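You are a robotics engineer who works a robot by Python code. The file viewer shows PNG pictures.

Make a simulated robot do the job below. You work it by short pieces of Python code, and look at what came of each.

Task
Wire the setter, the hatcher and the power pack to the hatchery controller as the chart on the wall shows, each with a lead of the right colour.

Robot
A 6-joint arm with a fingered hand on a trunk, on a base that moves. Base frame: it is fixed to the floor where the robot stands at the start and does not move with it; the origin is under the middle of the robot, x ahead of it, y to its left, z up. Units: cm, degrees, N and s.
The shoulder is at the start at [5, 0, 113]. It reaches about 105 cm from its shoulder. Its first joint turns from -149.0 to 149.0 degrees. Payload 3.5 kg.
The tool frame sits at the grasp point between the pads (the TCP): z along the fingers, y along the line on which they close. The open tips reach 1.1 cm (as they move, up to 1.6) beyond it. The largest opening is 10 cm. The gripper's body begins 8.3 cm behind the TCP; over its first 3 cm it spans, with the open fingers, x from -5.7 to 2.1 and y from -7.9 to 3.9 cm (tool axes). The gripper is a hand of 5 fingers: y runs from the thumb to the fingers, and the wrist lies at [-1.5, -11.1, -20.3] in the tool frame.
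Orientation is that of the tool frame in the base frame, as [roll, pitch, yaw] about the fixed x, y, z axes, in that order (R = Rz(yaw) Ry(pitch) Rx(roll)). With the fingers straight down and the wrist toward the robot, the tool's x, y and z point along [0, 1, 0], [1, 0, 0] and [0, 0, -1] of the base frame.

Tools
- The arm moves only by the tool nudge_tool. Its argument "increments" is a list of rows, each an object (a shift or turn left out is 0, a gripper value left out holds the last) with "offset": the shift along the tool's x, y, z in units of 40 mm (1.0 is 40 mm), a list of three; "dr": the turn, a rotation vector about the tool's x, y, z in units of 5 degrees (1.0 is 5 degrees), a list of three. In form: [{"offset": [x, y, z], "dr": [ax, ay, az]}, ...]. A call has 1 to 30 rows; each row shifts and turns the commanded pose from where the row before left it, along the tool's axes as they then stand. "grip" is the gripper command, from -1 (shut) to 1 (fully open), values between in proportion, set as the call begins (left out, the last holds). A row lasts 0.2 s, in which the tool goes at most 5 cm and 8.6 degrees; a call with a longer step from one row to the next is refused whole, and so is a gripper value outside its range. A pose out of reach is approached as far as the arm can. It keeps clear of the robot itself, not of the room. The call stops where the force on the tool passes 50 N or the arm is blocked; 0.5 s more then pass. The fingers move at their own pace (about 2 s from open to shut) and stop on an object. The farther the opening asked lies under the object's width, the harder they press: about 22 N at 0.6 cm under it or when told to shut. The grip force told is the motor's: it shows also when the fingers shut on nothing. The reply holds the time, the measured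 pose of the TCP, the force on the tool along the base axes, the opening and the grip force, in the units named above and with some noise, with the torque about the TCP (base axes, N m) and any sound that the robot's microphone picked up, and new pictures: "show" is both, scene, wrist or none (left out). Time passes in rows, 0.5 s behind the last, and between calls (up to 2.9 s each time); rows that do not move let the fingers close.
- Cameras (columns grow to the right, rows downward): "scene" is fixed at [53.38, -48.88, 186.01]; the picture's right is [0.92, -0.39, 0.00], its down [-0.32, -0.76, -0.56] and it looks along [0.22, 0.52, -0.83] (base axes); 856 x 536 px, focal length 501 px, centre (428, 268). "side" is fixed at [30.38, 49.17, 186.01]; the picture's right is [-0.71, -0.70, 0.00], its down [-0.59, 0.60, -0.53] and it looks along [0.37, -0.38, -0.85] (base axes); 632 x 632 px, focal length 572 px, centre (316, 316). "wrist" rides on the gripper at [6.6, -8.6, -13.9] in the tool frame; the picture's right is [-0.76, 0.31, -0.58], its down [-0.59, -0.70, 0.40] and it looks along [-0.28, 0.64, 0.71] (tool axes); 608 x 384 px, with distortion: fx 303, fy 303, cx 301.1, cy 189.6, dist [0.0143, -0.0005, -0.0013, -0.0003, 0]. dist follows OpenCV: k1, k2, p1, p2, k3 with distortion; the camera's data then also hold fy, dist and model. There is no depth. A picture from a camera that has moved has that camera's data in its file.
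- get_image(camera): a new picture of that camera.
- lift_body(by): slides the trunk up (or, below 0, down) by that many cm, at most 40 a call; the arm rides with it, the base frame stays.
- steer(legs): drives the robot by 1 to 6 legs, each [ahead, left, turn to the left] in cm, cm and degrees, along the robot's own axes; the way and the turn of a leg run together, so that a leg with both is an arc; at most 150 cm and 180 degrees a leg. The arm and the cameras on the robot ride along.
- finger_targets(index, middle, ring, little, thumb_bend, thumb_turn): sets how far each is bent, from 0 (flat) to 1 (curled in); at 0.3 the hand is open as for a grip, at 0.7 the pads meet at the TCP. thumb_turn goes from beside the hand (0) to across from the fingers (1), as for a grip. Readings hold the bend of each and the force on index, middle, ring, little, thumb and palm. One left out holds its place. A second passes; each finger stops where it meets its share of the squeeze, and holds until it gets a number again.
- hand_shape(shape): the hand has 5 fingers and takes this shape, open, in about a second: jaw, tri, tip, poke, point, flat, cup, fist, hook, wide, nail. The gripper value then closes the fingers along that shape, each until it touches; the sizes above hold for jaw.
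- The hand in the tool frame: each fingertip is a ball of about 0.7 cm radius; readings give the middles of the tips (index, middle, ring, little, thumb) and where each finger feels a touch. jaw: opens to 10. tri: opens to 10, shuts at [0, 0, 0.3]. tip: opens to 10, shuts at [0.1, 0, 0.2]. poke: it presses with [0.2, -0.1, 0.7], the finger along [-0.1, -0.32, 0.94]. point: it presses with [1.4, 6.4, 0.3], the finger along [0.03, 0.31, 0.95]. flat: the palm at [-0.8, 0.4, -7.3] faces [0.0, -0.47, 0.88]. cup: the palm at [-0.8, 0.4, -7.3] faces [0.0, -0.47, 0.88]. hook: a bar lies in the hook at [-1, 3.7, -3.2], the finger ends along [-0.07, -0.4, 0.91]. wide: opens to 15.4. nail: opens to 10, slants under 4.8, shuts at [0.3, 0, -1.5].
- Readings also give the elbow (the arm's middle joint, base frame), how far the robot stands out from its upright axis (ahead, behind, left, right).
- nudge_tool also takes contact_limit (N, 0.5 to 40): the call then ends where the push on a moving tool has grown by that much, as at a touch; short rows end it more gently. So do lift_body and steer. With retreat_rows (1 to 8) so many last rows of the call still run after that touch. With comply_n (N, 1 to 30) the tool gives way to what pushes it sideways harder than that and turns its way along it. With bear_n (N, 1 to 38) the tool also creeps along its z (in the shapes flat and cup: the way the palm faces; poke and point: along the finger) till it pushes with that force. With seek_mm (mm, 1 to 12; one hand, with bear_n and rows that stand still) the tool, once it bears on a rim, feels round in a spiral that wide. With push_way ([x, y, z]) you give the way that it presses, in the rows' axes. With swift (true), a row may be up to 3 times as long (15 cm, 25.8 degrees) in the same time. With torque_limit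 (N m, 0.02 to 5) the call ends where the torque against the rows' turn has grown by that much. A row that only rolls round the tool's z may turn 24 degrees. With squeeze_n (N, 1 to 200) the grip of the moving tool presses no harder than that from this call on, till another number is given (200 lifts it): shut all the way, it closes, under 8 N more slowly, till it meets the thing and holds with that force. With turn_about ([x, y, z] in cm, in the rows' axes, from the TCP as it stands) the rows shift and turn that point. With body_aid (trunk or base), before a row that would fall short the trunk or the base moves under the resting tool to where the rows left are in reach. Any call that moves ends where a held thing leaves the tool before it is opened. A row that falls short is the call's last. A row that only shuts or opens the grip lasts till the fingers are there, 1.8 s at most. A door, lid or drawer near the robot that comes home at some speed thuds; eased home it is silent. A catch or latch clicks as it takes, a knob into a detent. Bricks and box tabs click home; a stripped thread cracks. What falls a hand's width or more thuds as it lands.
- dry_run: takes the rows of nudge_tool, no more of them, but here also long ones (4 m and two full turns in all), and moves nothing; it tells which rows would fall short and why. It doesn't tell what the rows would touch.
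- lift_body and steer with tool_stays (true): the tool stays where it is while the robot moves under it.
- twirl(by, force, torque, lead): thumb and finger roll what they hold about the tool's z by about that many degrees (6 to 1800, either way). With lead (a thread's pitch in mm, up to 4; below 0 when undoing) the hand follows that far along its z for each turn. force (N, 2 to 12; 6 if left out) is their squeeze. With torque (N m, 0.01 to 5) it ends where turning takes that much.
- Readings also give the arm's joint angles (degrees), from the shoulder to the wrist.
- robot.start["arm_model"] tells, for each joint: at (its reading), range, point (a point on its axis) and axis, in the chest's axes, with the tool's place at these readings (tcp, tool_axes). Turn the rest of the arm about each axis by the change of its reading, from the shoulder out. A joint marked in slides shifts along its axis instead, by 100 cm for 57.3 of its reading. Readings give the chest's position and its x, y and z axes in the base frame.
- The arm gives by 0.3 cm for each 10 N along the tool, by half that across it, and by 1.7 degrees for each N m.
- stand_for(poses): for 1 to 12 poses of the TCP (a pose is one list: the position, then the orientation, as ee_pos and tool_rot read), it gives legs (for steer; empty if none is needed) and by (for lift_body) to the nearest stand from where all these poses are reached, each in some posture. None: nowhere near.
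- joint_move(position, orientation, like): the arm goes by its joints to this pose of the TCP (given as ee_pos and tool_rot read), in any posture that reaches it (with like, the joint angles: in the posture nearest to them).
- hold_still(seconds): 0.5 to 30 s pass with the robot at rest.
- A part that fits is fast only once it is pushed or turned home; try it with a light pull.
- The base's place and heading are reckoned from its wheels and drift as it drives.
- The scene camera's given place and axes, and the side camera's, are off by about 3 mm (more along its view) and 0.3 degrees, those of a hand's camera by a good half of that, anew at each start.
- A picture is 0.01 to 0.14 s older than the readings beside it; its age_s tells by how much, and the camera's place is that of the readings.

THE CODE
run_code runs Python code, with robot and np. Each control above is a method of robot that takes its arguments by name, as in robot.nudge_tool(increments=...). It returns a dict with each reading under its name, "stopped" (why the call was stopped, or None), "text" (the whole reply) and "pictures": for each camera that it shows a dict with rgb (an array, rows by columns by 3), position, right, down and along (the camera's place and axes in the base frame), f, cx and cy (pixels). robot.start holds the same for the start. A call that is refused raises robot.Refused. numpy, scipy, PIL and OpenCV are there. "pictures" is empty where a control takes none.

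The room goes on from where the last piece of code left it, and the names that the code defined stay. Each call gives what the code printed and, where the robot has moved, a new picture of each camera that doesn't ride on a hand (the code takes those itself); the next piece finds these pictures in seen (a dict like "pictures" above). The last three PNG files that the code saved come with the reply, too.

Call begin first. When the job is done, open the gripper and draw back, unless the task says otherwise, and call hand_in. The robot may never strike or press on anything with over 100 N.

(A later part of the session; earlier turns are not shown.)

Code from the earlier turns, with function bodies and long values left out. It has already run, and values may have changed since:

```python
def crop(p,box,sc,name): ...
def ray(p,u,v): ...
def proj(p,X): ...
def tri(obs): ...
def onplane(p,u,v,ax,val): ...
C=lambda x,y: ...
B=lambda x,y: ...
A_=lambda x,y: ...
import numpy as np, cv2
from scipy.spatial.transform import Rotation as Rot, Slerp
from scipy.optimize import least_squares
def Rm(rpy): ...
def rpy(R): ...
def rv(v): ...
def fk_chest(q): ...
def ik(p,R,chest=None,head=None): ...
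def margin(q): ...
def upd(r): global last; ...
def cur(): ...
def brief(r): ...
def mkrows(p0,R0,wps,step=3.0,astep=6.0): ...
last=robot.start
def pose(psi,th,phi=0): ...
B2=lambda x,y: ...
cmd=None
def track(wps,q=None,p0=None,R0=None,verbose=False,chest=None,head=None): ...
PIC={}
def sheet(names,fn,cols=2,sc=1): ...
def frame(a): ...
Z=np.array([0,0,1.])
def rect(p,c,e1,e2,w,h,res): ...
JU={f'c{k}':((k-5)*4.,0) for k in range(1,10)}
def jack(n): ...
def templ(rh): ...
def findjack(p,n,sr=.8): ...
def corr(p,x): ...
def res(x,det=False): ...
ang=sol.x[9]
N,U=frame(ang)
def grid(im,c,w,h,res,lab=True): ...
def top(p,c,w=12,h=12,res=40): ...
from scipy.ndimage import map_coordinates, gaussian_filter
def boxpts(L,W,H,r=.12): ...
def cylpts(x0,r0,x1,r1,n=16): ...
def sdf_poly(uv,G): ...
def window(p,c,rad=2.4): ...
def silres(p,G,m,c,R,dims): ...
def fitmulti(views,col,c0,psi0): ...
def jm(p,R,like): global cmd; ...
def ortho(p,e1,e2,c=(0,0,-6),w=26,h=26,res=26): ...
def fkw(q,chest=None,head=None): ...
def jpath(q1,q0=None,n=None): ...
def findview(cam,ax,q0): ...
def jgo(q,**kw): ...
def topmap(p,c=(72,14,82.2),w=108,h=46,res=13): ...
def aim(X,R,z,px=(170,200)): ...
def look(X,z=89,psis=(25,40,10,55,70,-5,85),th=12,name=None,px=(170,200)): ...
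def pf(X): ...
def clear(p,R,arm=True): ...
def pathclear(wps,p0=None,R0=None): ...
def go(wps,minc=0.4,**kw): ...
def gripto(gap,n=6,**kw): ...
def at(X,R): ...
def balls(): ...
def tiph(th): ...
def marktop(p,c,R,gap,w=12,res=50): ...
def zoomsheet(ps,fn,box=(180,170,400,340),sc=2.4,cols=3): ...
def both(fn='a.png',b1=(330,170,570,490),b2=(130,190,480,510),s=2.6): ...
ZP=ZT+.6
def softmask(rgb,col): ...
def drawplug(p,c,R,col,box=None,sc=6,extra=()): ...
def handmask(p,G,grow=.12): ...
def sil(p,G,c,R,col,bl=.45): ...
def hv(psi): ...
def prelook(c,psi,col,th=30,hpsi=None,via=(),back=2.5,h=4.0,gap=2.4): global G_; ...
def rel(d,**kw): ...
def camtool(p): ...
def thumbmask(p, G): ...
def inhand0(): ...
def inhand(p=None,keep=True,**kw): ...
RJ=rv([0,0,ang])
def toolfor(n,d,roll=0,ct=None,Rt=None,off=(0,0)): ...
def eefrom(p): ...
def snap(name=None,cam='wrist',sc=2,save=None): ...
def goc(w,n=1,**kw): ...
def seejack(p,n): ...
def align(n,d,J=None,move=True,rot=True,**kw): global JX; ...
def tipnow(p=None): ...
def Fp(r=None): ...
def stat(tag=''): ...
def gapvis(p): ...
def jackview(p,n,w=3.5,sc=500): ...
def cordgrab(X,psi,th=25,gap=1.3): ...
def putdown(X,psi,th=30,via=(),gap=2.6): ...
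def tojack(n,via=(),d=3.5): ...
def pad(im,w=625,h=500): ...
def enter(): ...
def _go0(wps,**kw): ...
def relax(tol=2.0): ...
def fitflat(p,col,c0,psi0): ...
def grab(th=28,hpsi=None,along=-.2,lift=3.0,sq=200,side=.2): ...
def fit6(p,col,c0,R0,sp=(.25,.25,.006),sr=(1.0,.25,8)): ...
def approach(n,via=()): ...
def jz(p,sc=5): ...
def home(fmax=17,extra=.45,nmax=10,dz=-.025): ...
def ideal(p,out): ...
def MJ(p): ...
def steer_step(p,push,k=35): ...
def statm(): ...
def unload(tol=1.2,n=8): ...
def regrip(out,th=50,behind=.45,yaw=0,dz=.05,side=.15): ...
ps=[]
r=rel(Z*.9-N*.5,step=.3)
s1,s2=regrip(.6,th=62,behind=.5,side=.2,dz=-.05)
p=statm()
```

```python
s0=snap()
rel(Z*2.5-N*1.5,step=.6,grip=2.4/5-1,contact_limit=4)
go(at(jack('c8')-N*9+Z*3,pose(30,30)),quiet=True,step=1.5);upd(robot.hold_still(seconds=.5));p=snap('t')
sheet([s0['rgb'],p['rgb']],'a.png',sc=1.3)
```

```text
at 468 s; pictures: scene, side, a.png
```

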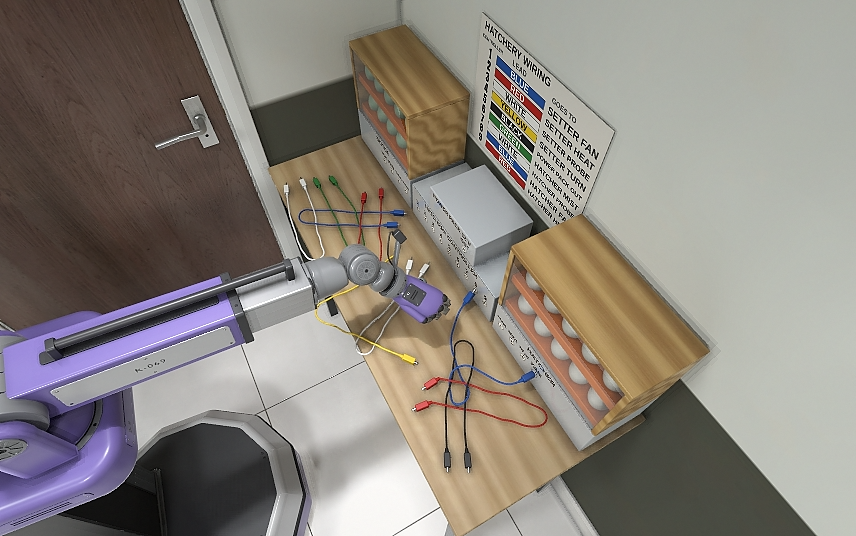

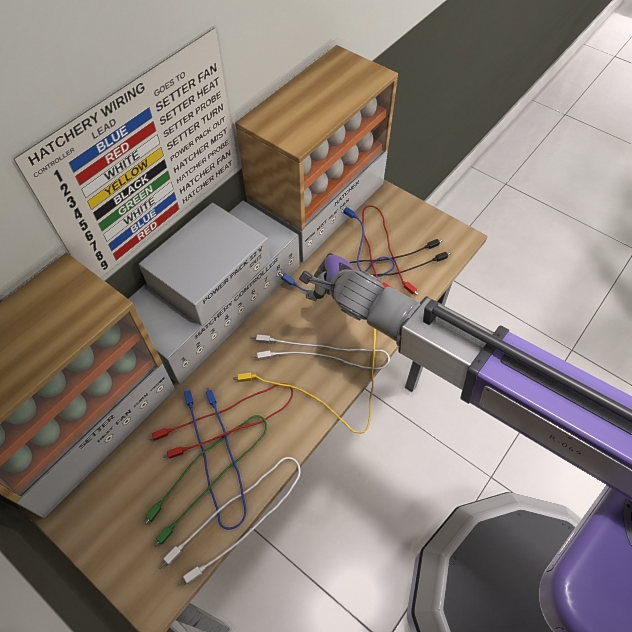

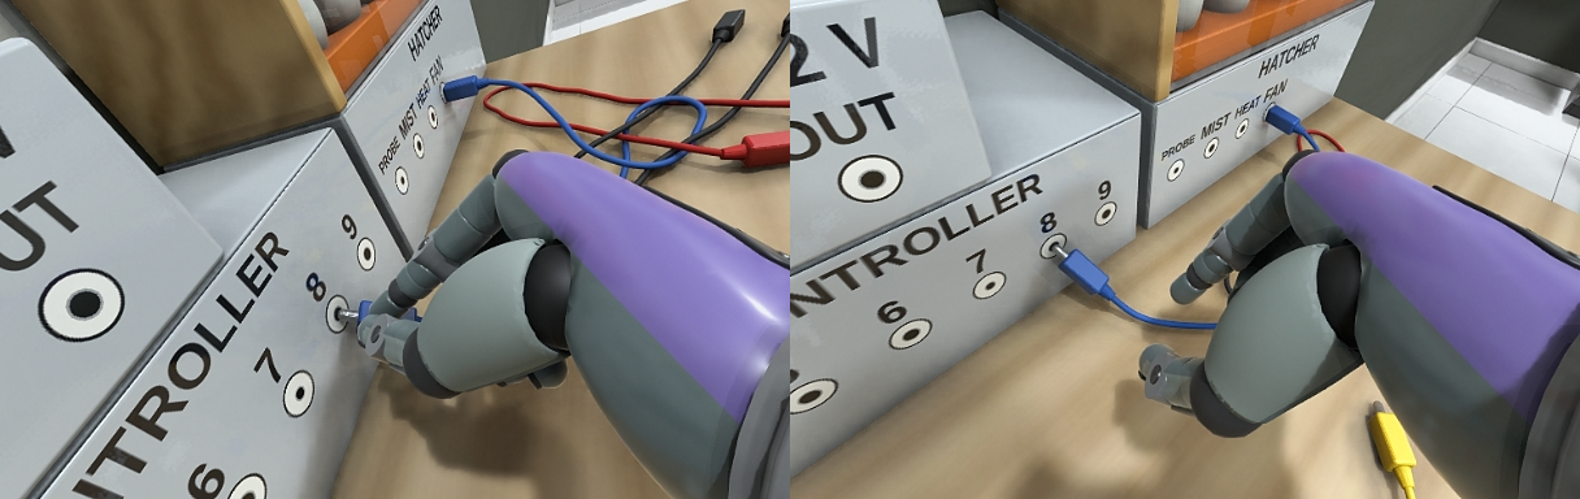

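```python
vs=[PIC['t']]
for X,R in((jack('c8')-N*5.5+Z*3.2+U*0,pose(5,35)),(jack('c8')-N*6+Z*2.5-U*2,pose(75,20)),(jack('c8')-N*7.5+Z*1.5+U*2,pose(20,55))):
    go(at(X,R),quiet=True,step=1.5);upd(robot.hold_still(seconds=.5));vs.append(snap())
def fitair(vs,col,c0,R0,sr=(30,30,30)):
    x=np.zeros(6);Ms=[softmask(p['rgb'],col) for p in vs]
    for rad,bl in((2.6,2.0),(2.2,.45)):
        D=[]
        for p,M in zip(vs,Ms):
            G=window(p,c0+x[:3],rad);G=G[~handmask(p,G)];D.append((p,G.astype(float),(gaussian_filter(M,bl*1.5) if bl>1 else M)[G[:,1],G[:,0]]))
        f=lambda x:np.r_[np.concatenate([sil(p,G,c0+x[:3],R0@rv(x[3:]),col,bl)-m for p,G,m in D]),x[3:]/sr]
        s=least_squares(f,x,x_scale=[1,1,1,20,20,20],jac='3-point');x=s.x
    return c0+x[:3],R0@rv(x[3:]),s.cost
for r0 in(0,30,-30):
    c,R,cost=fitair(vs,'b',jack('c8')-N*2.1-Z*.7,RJ@rv([0,-20,0])@rv([r0,0,0]))
    print(c-jack('c8'),Rot.from_matrix(RJ.T@R).as_euler('ZYX',degrees=True),cost)
sheet([drawplug(p,c,R,'b') for p in vs],'a.png',cols=4,sc=.75)
```

```text
[-1.72 -0.82 -1.27] [ 16.12 -32.56  -9.89] 116.95953309134806
[-1.7  -0.87 -1.32] [ 10.09 -23.6   44.76] 148.7638950459357
[-1.7  -0.87 -1.32] [  9.95 -23.29 -41.76] 147.92590583699564
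at 476 s; pictures: scene, side, a.png
```

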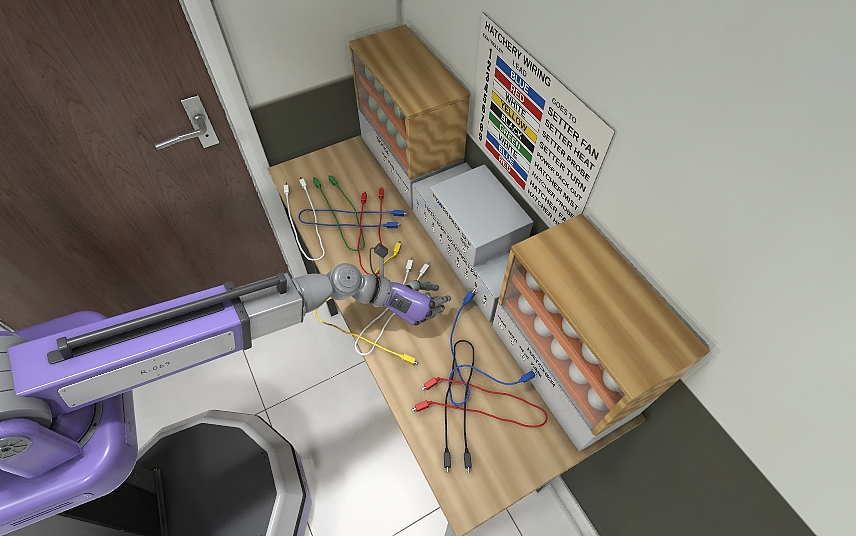

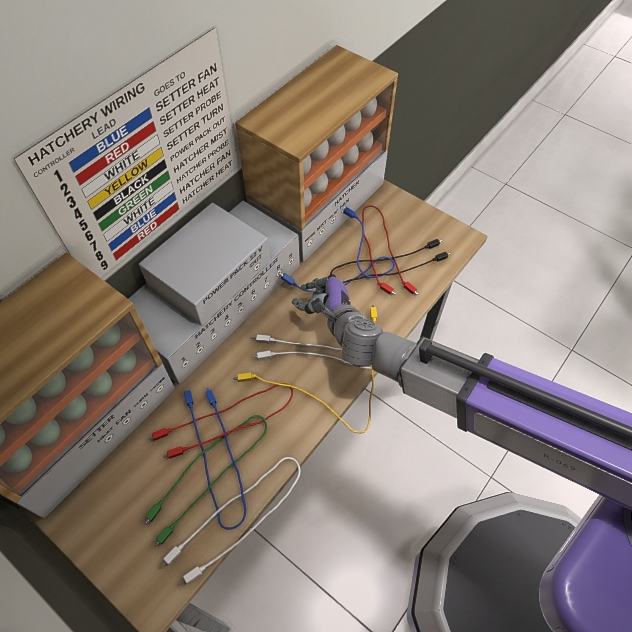

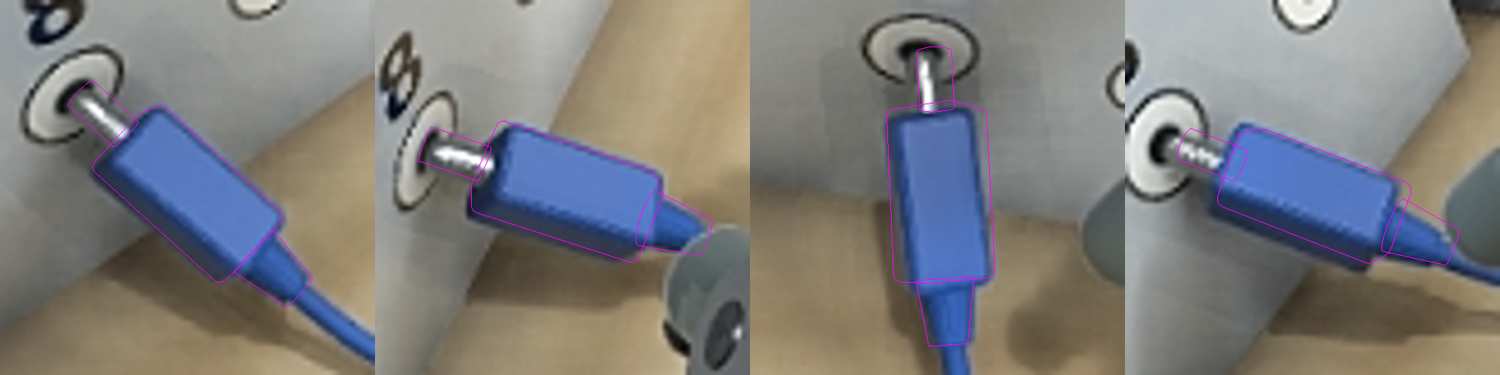

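```python
c,Rp,cost=fitair(vs,'b',jack('c8')-N*2.1-Z*.7,RJ@rv([0,-20,0]))
R=Rp@pose(0,27);X=c-Rp[:,0]*.25-R[:,1]*.15
print(clear(*at(X,R)),ik(*at(X,R)))
go([at(X-R[:,2]*2.5+Z*1.5,R)],quiet=True,step=1.5);goc(at(X-R[:,2]*1.2+Z*.9,R),step=.5)
upd(robot.hold_still(seconds=.5));p=snap();c2,Rp2,cost=fitair(vs+[p,p],'b',c,Rp);print(c2-c)
go(at(X,R),step=.3,contact_limit=3,quiet=True);upd(robot.hold_still(seconds=.5));s1=snap('g1')
sheet([drawplug(p,c,Rp,'b'),drawplug(s1,c,Rp,'b')],'a.png');print(s1['ee'][1].T@(c-s1['ee'][0]))
```

```text
(1.11, 'table', 6) [array([ -8.23,  71.02,   0.  ,   8.51,  94.01,  33.03, -18.33]), array([ -8.23,  71.02,   0.  ,   8.51, -85.99, -33.03, 161.67])]
[ 0.07  0.02 -0.02]
[0.35 0.23 0.48]
at 482 s; pictures: scene, side, a.png
```

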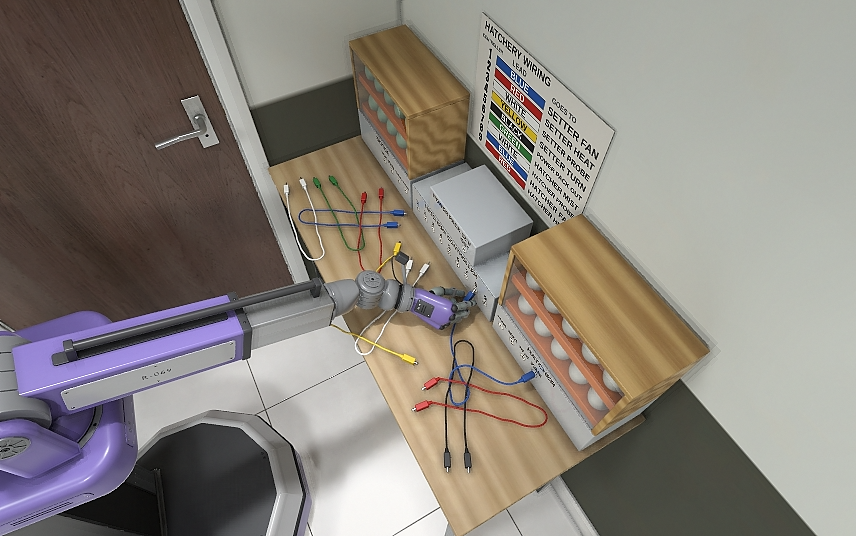

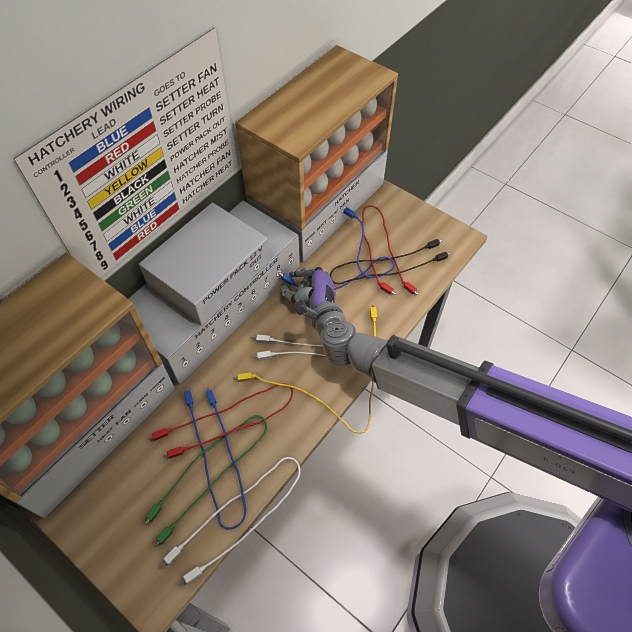

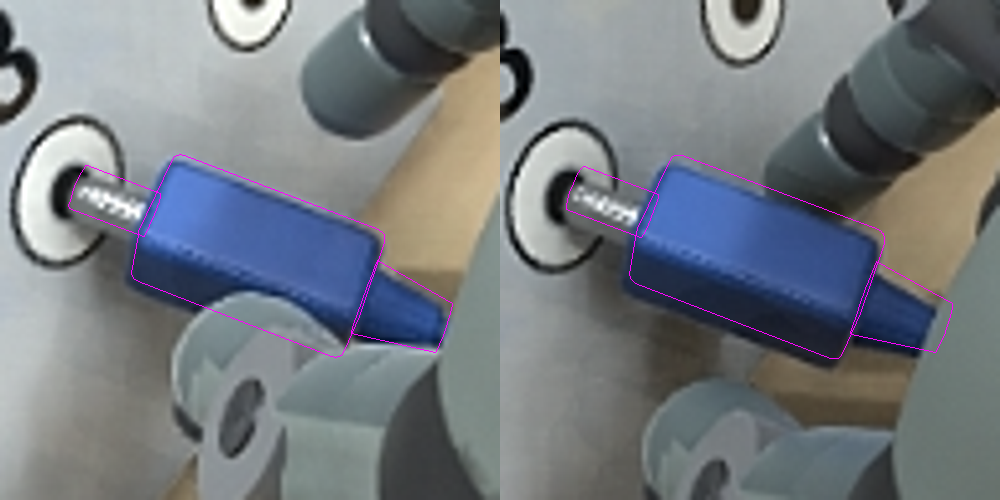

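```python
rel(-Rp[:,2]*.12,step=.1)
r=gripto(0,n=8,squeeze_n=7);brief(r);p=snap('g2');e,R=p['ee']
G_=dict(col='b',th=27,c=c,psi=0);G_['ct']=R.T@(c-Rp[:,2]*.12-e);G_['Rt']=R.T@Rp
i0=inhand(p,sp=(.25,.25,.02),sr=(10,1,8));G_['ct'],G_['Rt']=G_['c1'],G_['R1']
r=gripto(0,n=4,squeeze_n=200);brief(r)
rel(-N*1.5+Z*.3,step=.4,contact_limit=5)
go(at(jack('c8')-N*5.5+Z*.3,pose(ang,28)),step=1,astep=3,quiet=True);upd(robot.hold_still(seconds=.5))
i1=inhand(sp=(.25,.25,.02),sr=(5,1,8));print(G_['c1'],Rot.from_matrix(pose(0,27)@G_['R1']).as_euler('ZYX',degrees=True),last['fingertips'][0],last['fingertips'][4],last['finger_gap'],last.get('touch'))
sheet([i0,i1],'a.png')
```

```text
t 485.4 pos [85.04, 2.21, 85.34] rot [163.9, -58.5, 30.6] F [-0.1, -0.7, 0.3] gap 1.02 gf 7.2 ff [5.5, 0.1, 0.1, 0.0, 5.6, 0.0] q [-8.3, 71.0, 0.0, 8.5, -85.5, -33.3, 160.9]   
change [-0.04 -0.09  0.01  8.69  0.48  3.96] err 0.0607
t 486.4 pos [85.04, 2.22, 85.34] rot [163.9, -58.5, 30.6] F [0.3, 0.5, -0.2] gap 0.94 gf 22.4 ff [20.7, 0.0, 0.0, 0.0, 20.7, 0.0] q [-8.3, 71.0, 0.0, 8.5, -85.5, -33.3, 160.9]   
change [-0.07  0.1  -0.   -5.87  0.91 -0.77] err 0.0175
[0.4  0.24 0.5 ] [3.37 0.64 2.82] [0.08, 1.27, 0.33] [0.03, -0.8, 0.25] 0.89 [[0.16, 0.92, 0.28], None, None, None, [0.03, -0.36, 0.24]]
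at 491 s; pictures: scene, side, a.png
```

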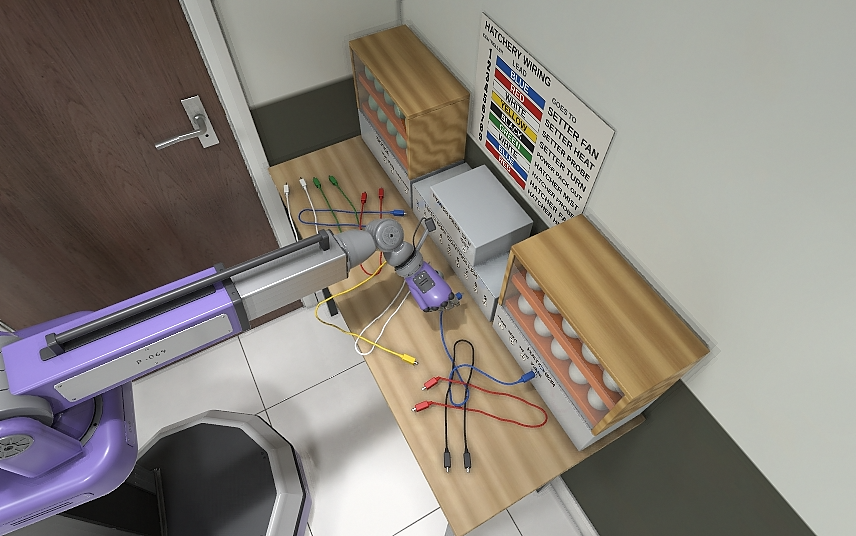

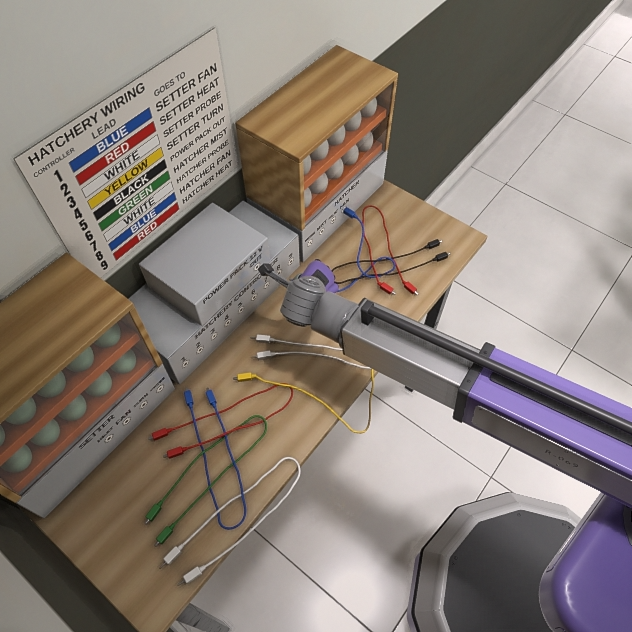

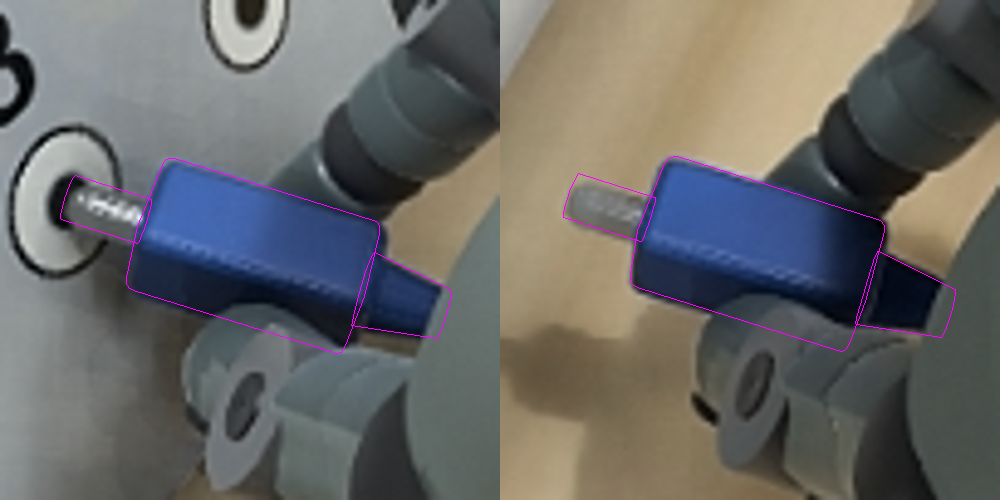

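```python
G_['ct'],G_['Rt']=G_['c1'],G_['R1']
n='c8';i1=align(n,1.3);i2=align(n,.45);i3=align(n,.45,J=JX,move=False)
p=enter();p=statm();s1=p
if tipnow(p)[0]>.15:
    r=rel(N*1.25-Z*.1,step=.42,contact_limit=24);print(r['contact_force'],r.get('sound'));p=statm()
sheet([i3,jz(s1),jz(p)],'a.png',cols=3,sc=.8)
```

```text
change [-0.02  0.01 -0.   -0.27  0.06  1.06] err 0.0156
jack c8 score 0.87 depth,right offset 0.0 0.06
tip: to go in 2.95 right -0.02 up -0.37 | axis yaw 4.2 pitch 0.0
change [ 0.   -0.03 -0.   -0.31  0.03 -0.68] err 0.0163
jack c8 score 0.82 depth,right offset -0.05 -0.1
tip: to go in 1.22 right -0.25 up 0.21 | axis yaw -1.7 pitch -0.1
change [ 0.02 -0.05 -0.   -0.29  0.02 -2.5 ] err 0.0192
tip: to go in 0.28 right -0.01 up 0.01 | axis yaw -1.8 pitch 0.4
  [stop] stopped in row 10: the force on the tool changed by as much as was ask [-1.2, 0.3, 0.1]
enter tip in,right,up [0.13 0.04 0.13] F [-1.98 -0.08 -0.42] ff 20.1 20.2 gap 0.65
 tip in,right,up [0.13 0.04 0.13] F [-1.07  0.52 -0.29] ff 20.3 19.8 gap 0.65
      M pitch,yaw -0.009 -0.012 thumb x -0.02 index x 0.08
at 499 s; pictures: scene, side, a.png
```

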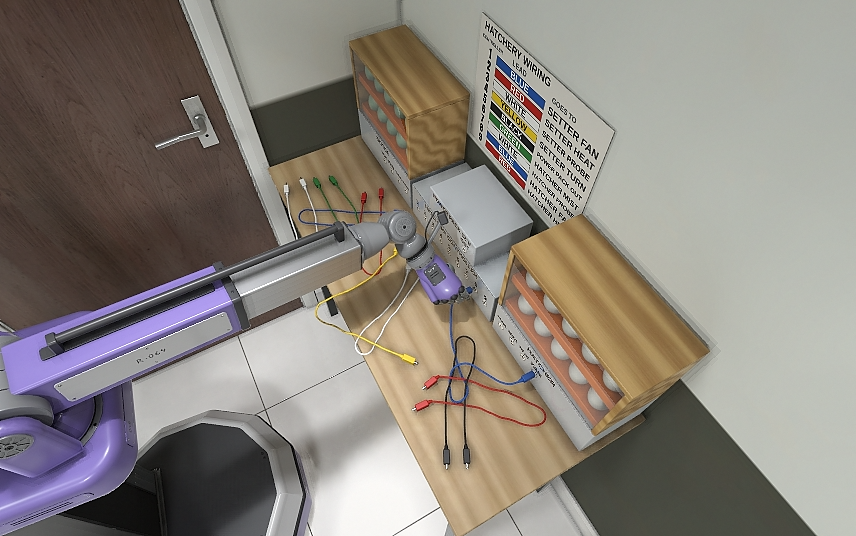

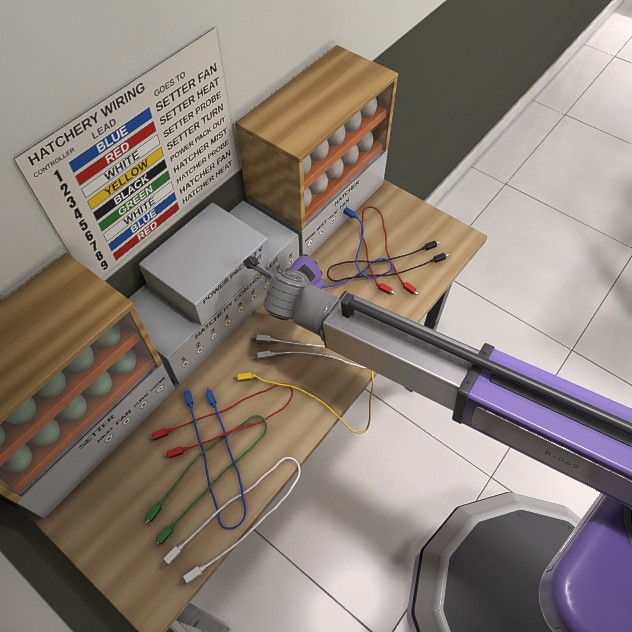

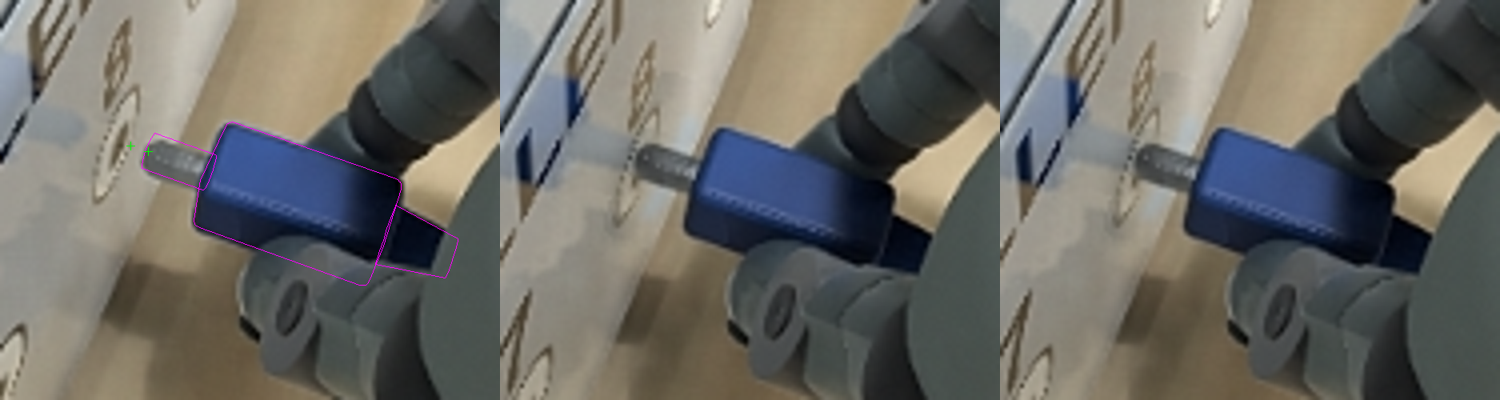

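```python
def seek(bear=9,mm=5):
    global cmd
    e,R=cur();r=upd(robot.nudge_tool(increments=[{}]*4,bear_n=bear,seek_mm=mm,push_way=[float(x) for x in R.T@N]));cmd=None
    print(r['time_s'],r['stopped'],r['text'].split('\n')[-1][:300]);return r
r=seek();p=statm()
sheet([jz(p)],'a.png',cols=1,sc=.8)
```

```text
518.1 stopped in row 4: it sank and bears again, or is held from two sides; the commanded pose is now the measured one stopped in row 4: it sank and bears again, or is held from two sides; the commanded pose is now the measured one
 tip in,right,up [2.04 0.6  0.43] F [-4.14  0.41 -0.5 ] ff 20.0 20.9 gap 0.66
      M pitch,yaw -0.041 0.032 thumb x -0.07 index x 0.08
at 519 s; pictures: scene, side, a.png
```

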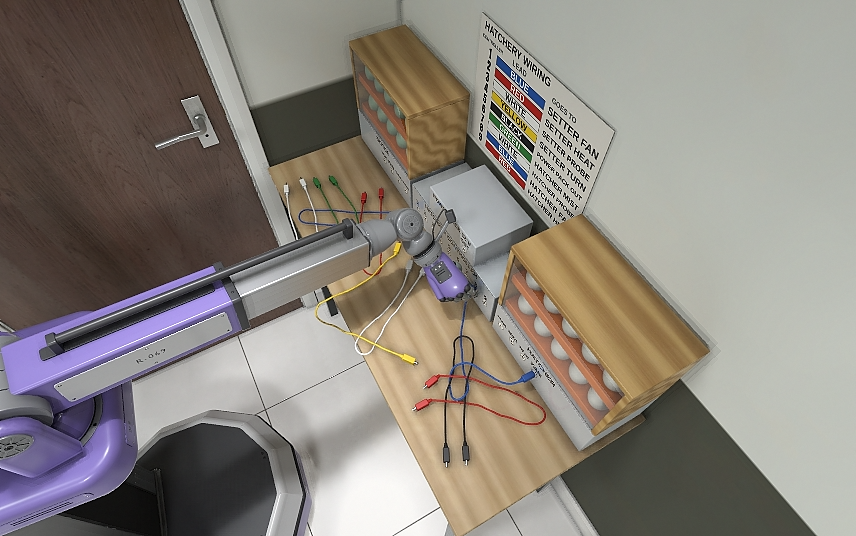

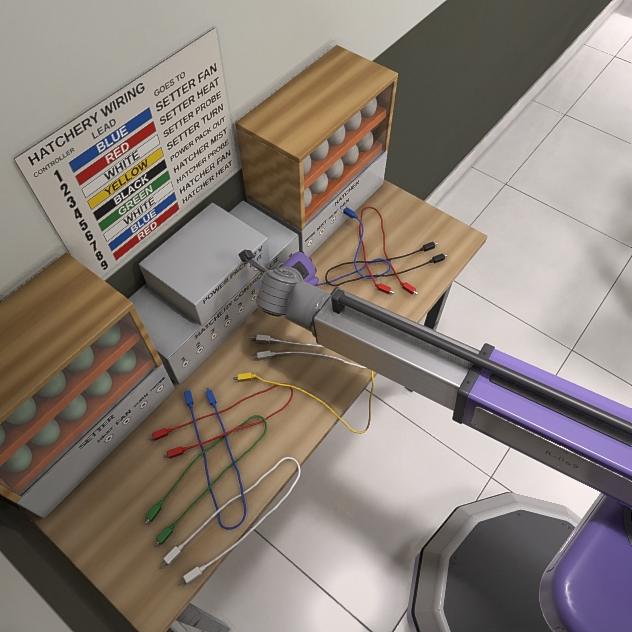

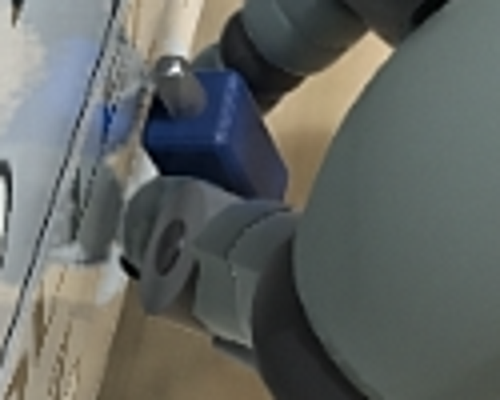

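```python
rel(-N*4,step=.6)
R=pose(25,5)
go([at([79.0,3.0,88],R)],step=1,astep=3,quiet=True);s0=snap()
r=go(at([79.5,3.2,82.75],R),step=.25,contact_limit=3,minc=0,quiet=True);print(balls()[:,2]);s1=snap()
zoomsheet([s0,s1],'a.png',cols=2)
```

```text
[stop] stopped in row 22: the force on the tool changed by as much as was ask [0.1, -0.7, 1.6]
[82.9  82.91]
at 532 s; pictures: scene, side, a.png
```

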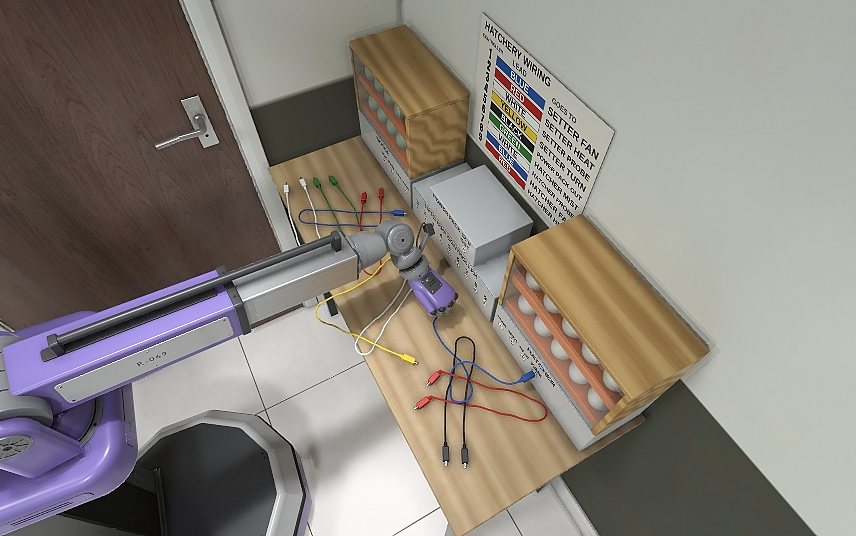

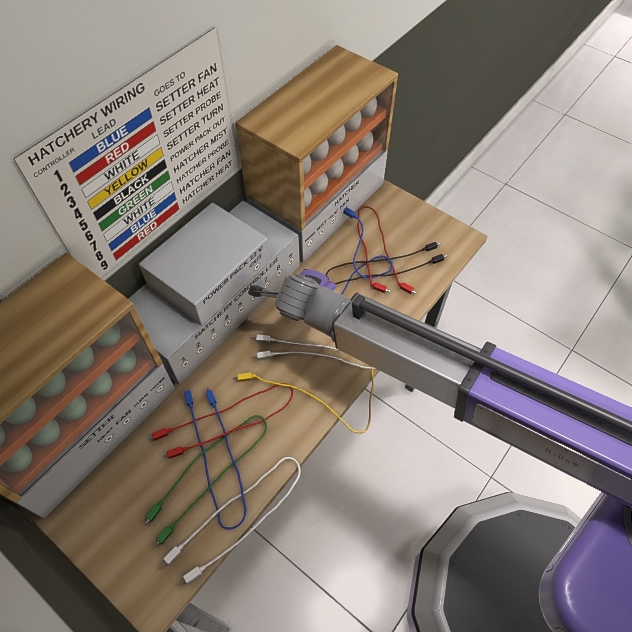

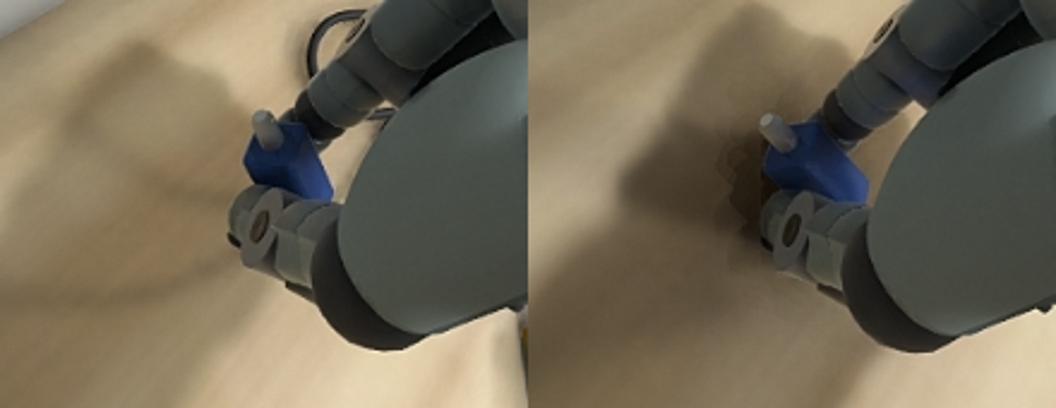

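```python
gripto(2.8,n=8);s1=snap();rel(Z*3.5-hv(25)*2.5,step=1);upd(robot.hold_still(seconds=.5));p=snap(save='b.png')
def findblob(p,col,c0,rad=4):
    M=softmask(p['rgb'],col)>.6;k=max(3,int(.6*p['f']/np.linalg.norm(np.array([c0[0],c0[1],ZP])-p['position'])))
    M=cv2.morphologyEx(M.astype(np.uint8),cv2.MORPH_OPEN,cv2.getStructuringElement(cv2.MORPH_ELLIPSE,(k,k)))
    n,lab,st,cen=cv2.connectedComponentsWithStats(M);out=[]
    for i in range(1,n):
        v,u=np.nonzero(lab==i);X=np.array([onplane(p,a,b,2,ZP) for a,b in zip(u[::7],v[::7])])
        c=X.mean(0)
        if np.linalg.norm(c[:2]-c0[:2])<rad and len(X)>5:
            w=np.linalg.svd(X[:,:2]-c[:2])[2][0];out.append((c,np.degrees(np.arctan2(w[1],w[0]))%180))
    return out
print(findblob(p,'b',np.array([80,3.])))
```

```text
[(array([79.8 ,  4.36, 82.68]), np.float64(48.904833235386604))]
at 539 s; pictures: scene, side, b.png
```

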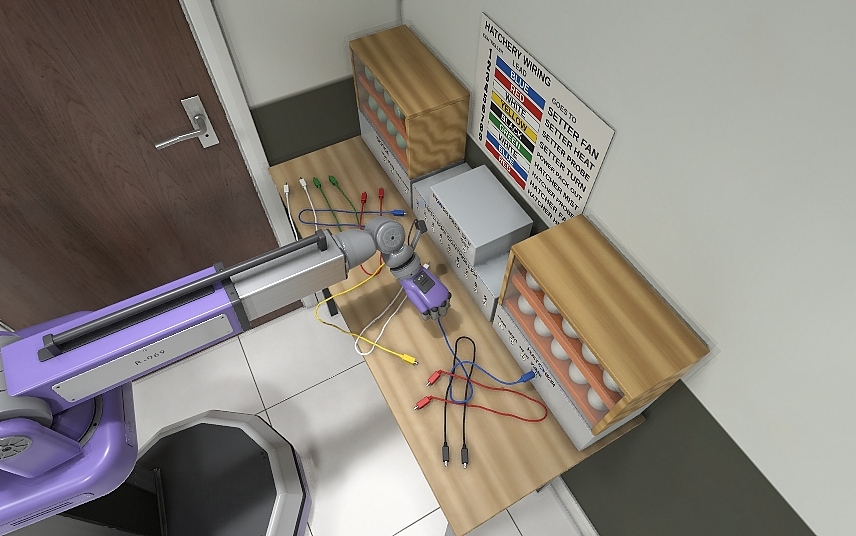

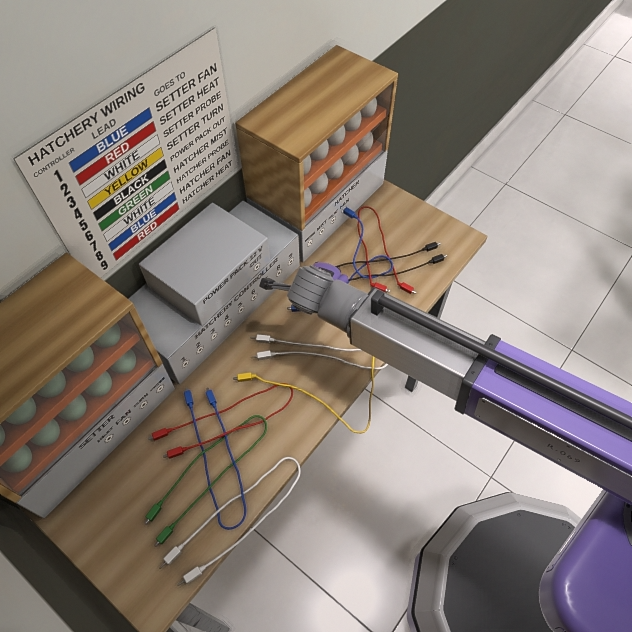

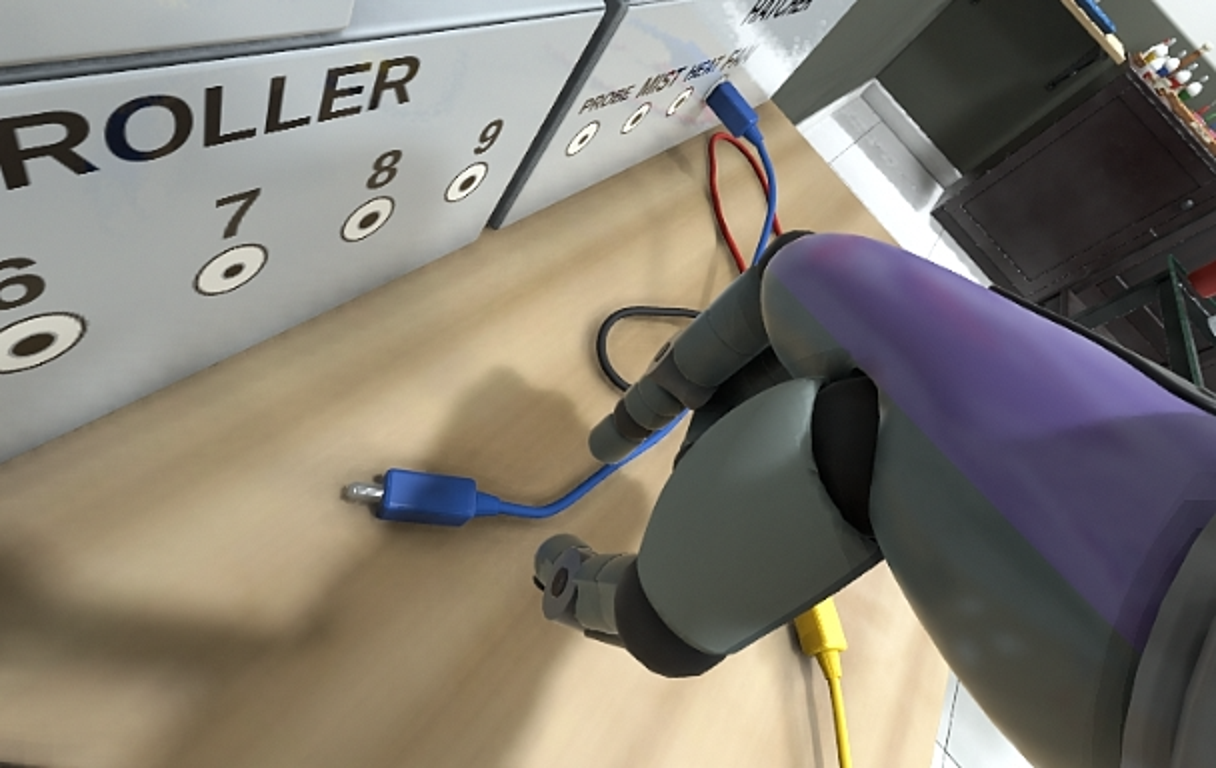

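```python
im=prelook([79.8,4.4],49,'b',th=31,back=3)
ss=grab(th=31)
ims=approach('c8');p=enter();p=statm();s1=p
def twist(a,push,dz=0,**kw):
    p0,R0=cmd if cmd is not None else snap()['ee']
    off=snap()['ee'][0]-p0;c=JX-off*np.array([1,1,1]);w=[]
    for ai in a:
        Q=rv(N*ai);k=len(w)+1;w.append((c+Q@(p0-c)+(N*push+Z*dz)*k/len(a),Q@R0))
    return go(w,step=1,astep=4,quiet=True,minc=.1,**kw)
sheet(ims[2:]+[jz(p)],'a.png',cols=3,sc=.7)
```

```text
plug [79.86  4.55 82.68] 49.1 err 0.0033 gap 2.37 [0.01, 1.96, 0.36] [-0.04, -1.96, 0.32]
down [82.93 82.95] [0.1, 0.1, 0.0, 0.0, 3.4, 0.1] [-0.61, -0.07, 2.58] [None, None, None, None, [-0.54, -2.07, 1.25]]
t 551.0 pos [79.33, 4.43, 83.06] rot [-179.9, -30.7, 48.7] F [0.0, -0.4, 0.3] gap 0.91 gf 10.2 ff [9.9, 0.0, 0.0, 0.0, 10.1, 0.0] q [-2.8, 77.4, 0.0, 6.8, -13.4, -32.0, 63.1]   
lifted 0.9 9.7 [0.03, 1.61, 0.31] [0.09, -0.53, 0.3]
in hand [0.19 0.29 0.64] yaw -2.3 err 0.0025
change [ 0.01  0.03 -0.   -0.23  0.03 -1.81] err 0.0182
jack c8 score 0.9 depth,right offset 0.07 -0.13
tip: to go in 3.62 right -0.11 up 0.11 | axis yaw -3.8 pitch 0.2
change [ 0.    0.04 -0.   -0.46  0.03 -2.26] err 0.0217
jack c8 score 0.86 depth,right offset -0.04 -0.13
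tip: to go in 1.29 right -0.05 up 0.01 | axis yaw -0.4 pitch -0.2
change [ 0.01  0.04 -0.   -0.42  0.03 -2.54] err 0.0284
tip: to go in 0.29 right -0.12 up -0.04 | axis yaw -0.6 pitch -0.2
  [stop] stopped in row 11: the force on the tool changed by as much as was ask [-0.2, -0.4, -0.2]
enter tip in,right,up [0.35 0.15 0.05] F [-0.53  0.3  -0.14] ff 9.2 9.1 gap 0.82
 tip in,right,up [0.36 0.15 0.04] F [ 0.42  0.17 -0.4 ] ff 8.9 8.6 gap 0.85
      M pitch,yaw -0.03 0.004 thumb x 0.43 index x -0.01
at 564 s; pictures: scene, side, a.png
```

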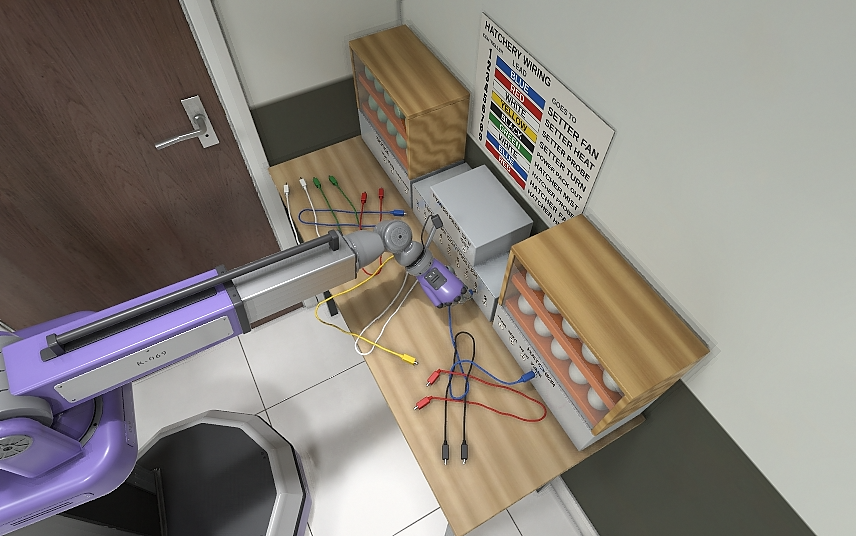

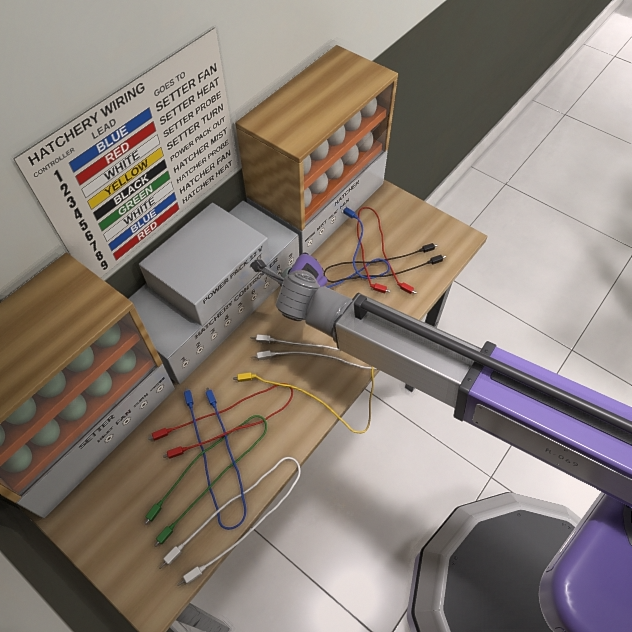

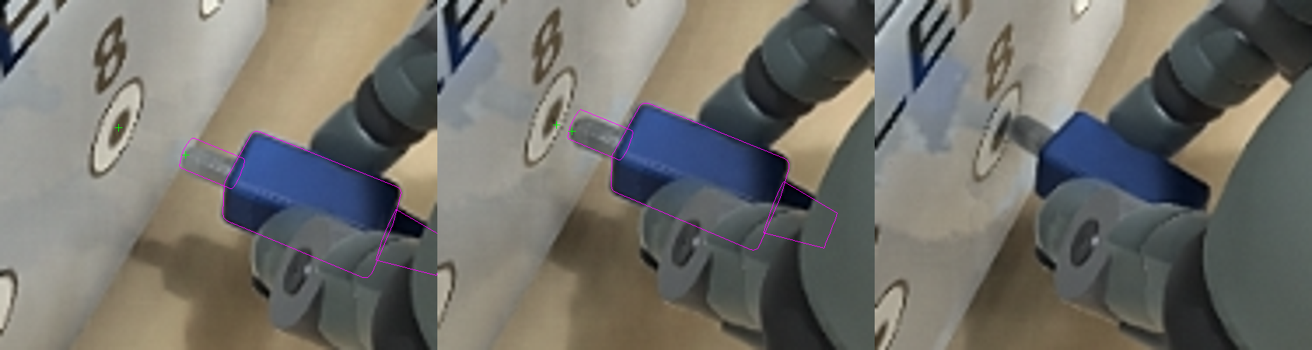

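```python
rel(-N*3,step=.6)
def redo(X,psi=25,col=None,th=31):
    col=col or G_['col']
    putdown(X,psi,th,gap=2.8);rel(-hv(psi)*3.5,step=1.5);upd(robot.hold_still(seconds=.5));p=snap()
    b=findblob(p,col,np.array(X[:2],float));b.sort(key=lambda a:np.linalg.norm(a[0][:2]-np.array(X[:2])));c,ps=b[0]
    ps=psi+(ps-psi+90)%180-90;return prelook(c,ps,col,th=th,back=3)
def relocal(p,prior=.08,verbose=True):
    """shift of the camera position which best fits the visible jack rings"""
    ob=[]
    for n in JU:
        if n in USED or np.linalg.norm(jack(n)-p['position'])>30: continue
        uv=proj(p,jack(n))
        if handmask(p,uv,.9)[0]: continue
        f=findjack(p,n,sr=.7)
        if f and f[1]>.72: ob.append((n,f[0]))
    def f(x):
        q=dict(p);q['position']=p['position']+x[:3];Q=rv(x[3:])
        for k in('right','down','along'): q[k]=Q@p[k]
        return np.r_[np.concatenate([(proj(q,jack(n))[0]-uv)/.25 for n,uv in ob]+[np.zeros(0)]),x[:3]/prior,x[3:]/.12]
    s=least_squares(f,np.zeros(6),loss='soft_l1');x=s.x;q=dict(p);q['position']=p['position']+x[:3]
    for k in('right','down','along'): q[k]=rv(x[3:])@p[k]
    q['ee']=eefrom(q)
    if verbose: print('   rings',[o[0] for o in ob],'shift in,right,up',np.array([x[:3]@N,-x[:3]@U,x[2]]),'res',np.abs(s.fun[:-6]).max().round(1) if ob else None)
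    return q
USED={'hFAN'}
for k in('c7','c8','c9','c10','c6','c12','c11'): relocal(PIC[k],prior=.15)
im=redo([80,3.5]);ss=grab(th=31,sq=7);r=gripto(0,n=6,squeeze_n=200);brief(r);print(r['fingertips'][0],r['fingertips'][4])
inhand0();i1=inhand();sheet([im,i1],'a.png')
```

```text
rings ['c1', 'c2', 'c3', 'c4'] shift in,right,up [-0.03 -0.05 -0.06] res 0.4
   rings ['c3', 'c4', 'c5', 'c6', 'c7', 'OUT'] shift in,right,up [0.03 0.01 0.01] res 0.4
   rings ['c6', 'c7', 'c8', 'c9', 'OUT'] shift in,right,up [-0.01 -0.01 -0.03] res 0.4
   rings ['hPROBE', 'hMIST', 'hHEAT'] shift in,right,up [-0.03  0.06 -0.05] res 0.2
   rings ['sPROBE', 'sTURN', 'sFAN'] shift in,right,up [-0.03  0.03  0.07] res 0.4
   rings ['c3', 'c4', 'c5', 'OUT'] shift in,right,up [-0.03 -0.01  0.03] res 0.4
   rings ['c9'] shift in,right,up [-0.    0.01 -0.  ] res 0.0
down [83.03 83.02] False
plug [80.34  4.69 82.68] 27.9 err 0.0035 gap 2.06 [0.14, 1.75, 0.4] [-0.01, -2.11, 0.35]
down [82.92 82.9 ] [0.1, 0.0, 0.0, 0.0, 2.0, 0.0] [-0.11, 0.16, 2.21] [None, None, None, None, [-0.53, -1.91, 1.12]]
t 585.4 pos [79.98, 4.81, 83.18] rot [-180.0, -30.9, 28.0] F [0.1, 0.2, 1.8] gap 0.93 gf 3.1 ff [3.8, 0.1, 0.0, 0.0, 4.6, 0.1] q [-8.7, 77.8, 0.0, 7.7, -38.4, -44.0, 101.4]   
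lifted 0.96 3.3 [0.11, 1.38, 0.32] [0.15, -1.16, 0.29]
t 588.5 pos [80.0, 4.8, 86.16] rot [-180.0, -30.9, 28.0] F [-0.3, 0.4, -1.2] gap 0.77 gf 9.8 ff [10.4, 0.0, 0.1, 0.0, 10.2, 0.0] q [-8.6, 80.5, 0.0, 7.4, -36.7, -46.1, 98.9]   
[0.08, 1.21, 0.31] [0.15, -1.16, 0.29]
in hand [ 0.01 -0.14  0.58] yaw 3.5 err 0.0047
change [ 0.01  0.04 -0.   -0.34  0.1  -1.85] err 0.0165
at 589 s; pictures: scene, side, a.png
```

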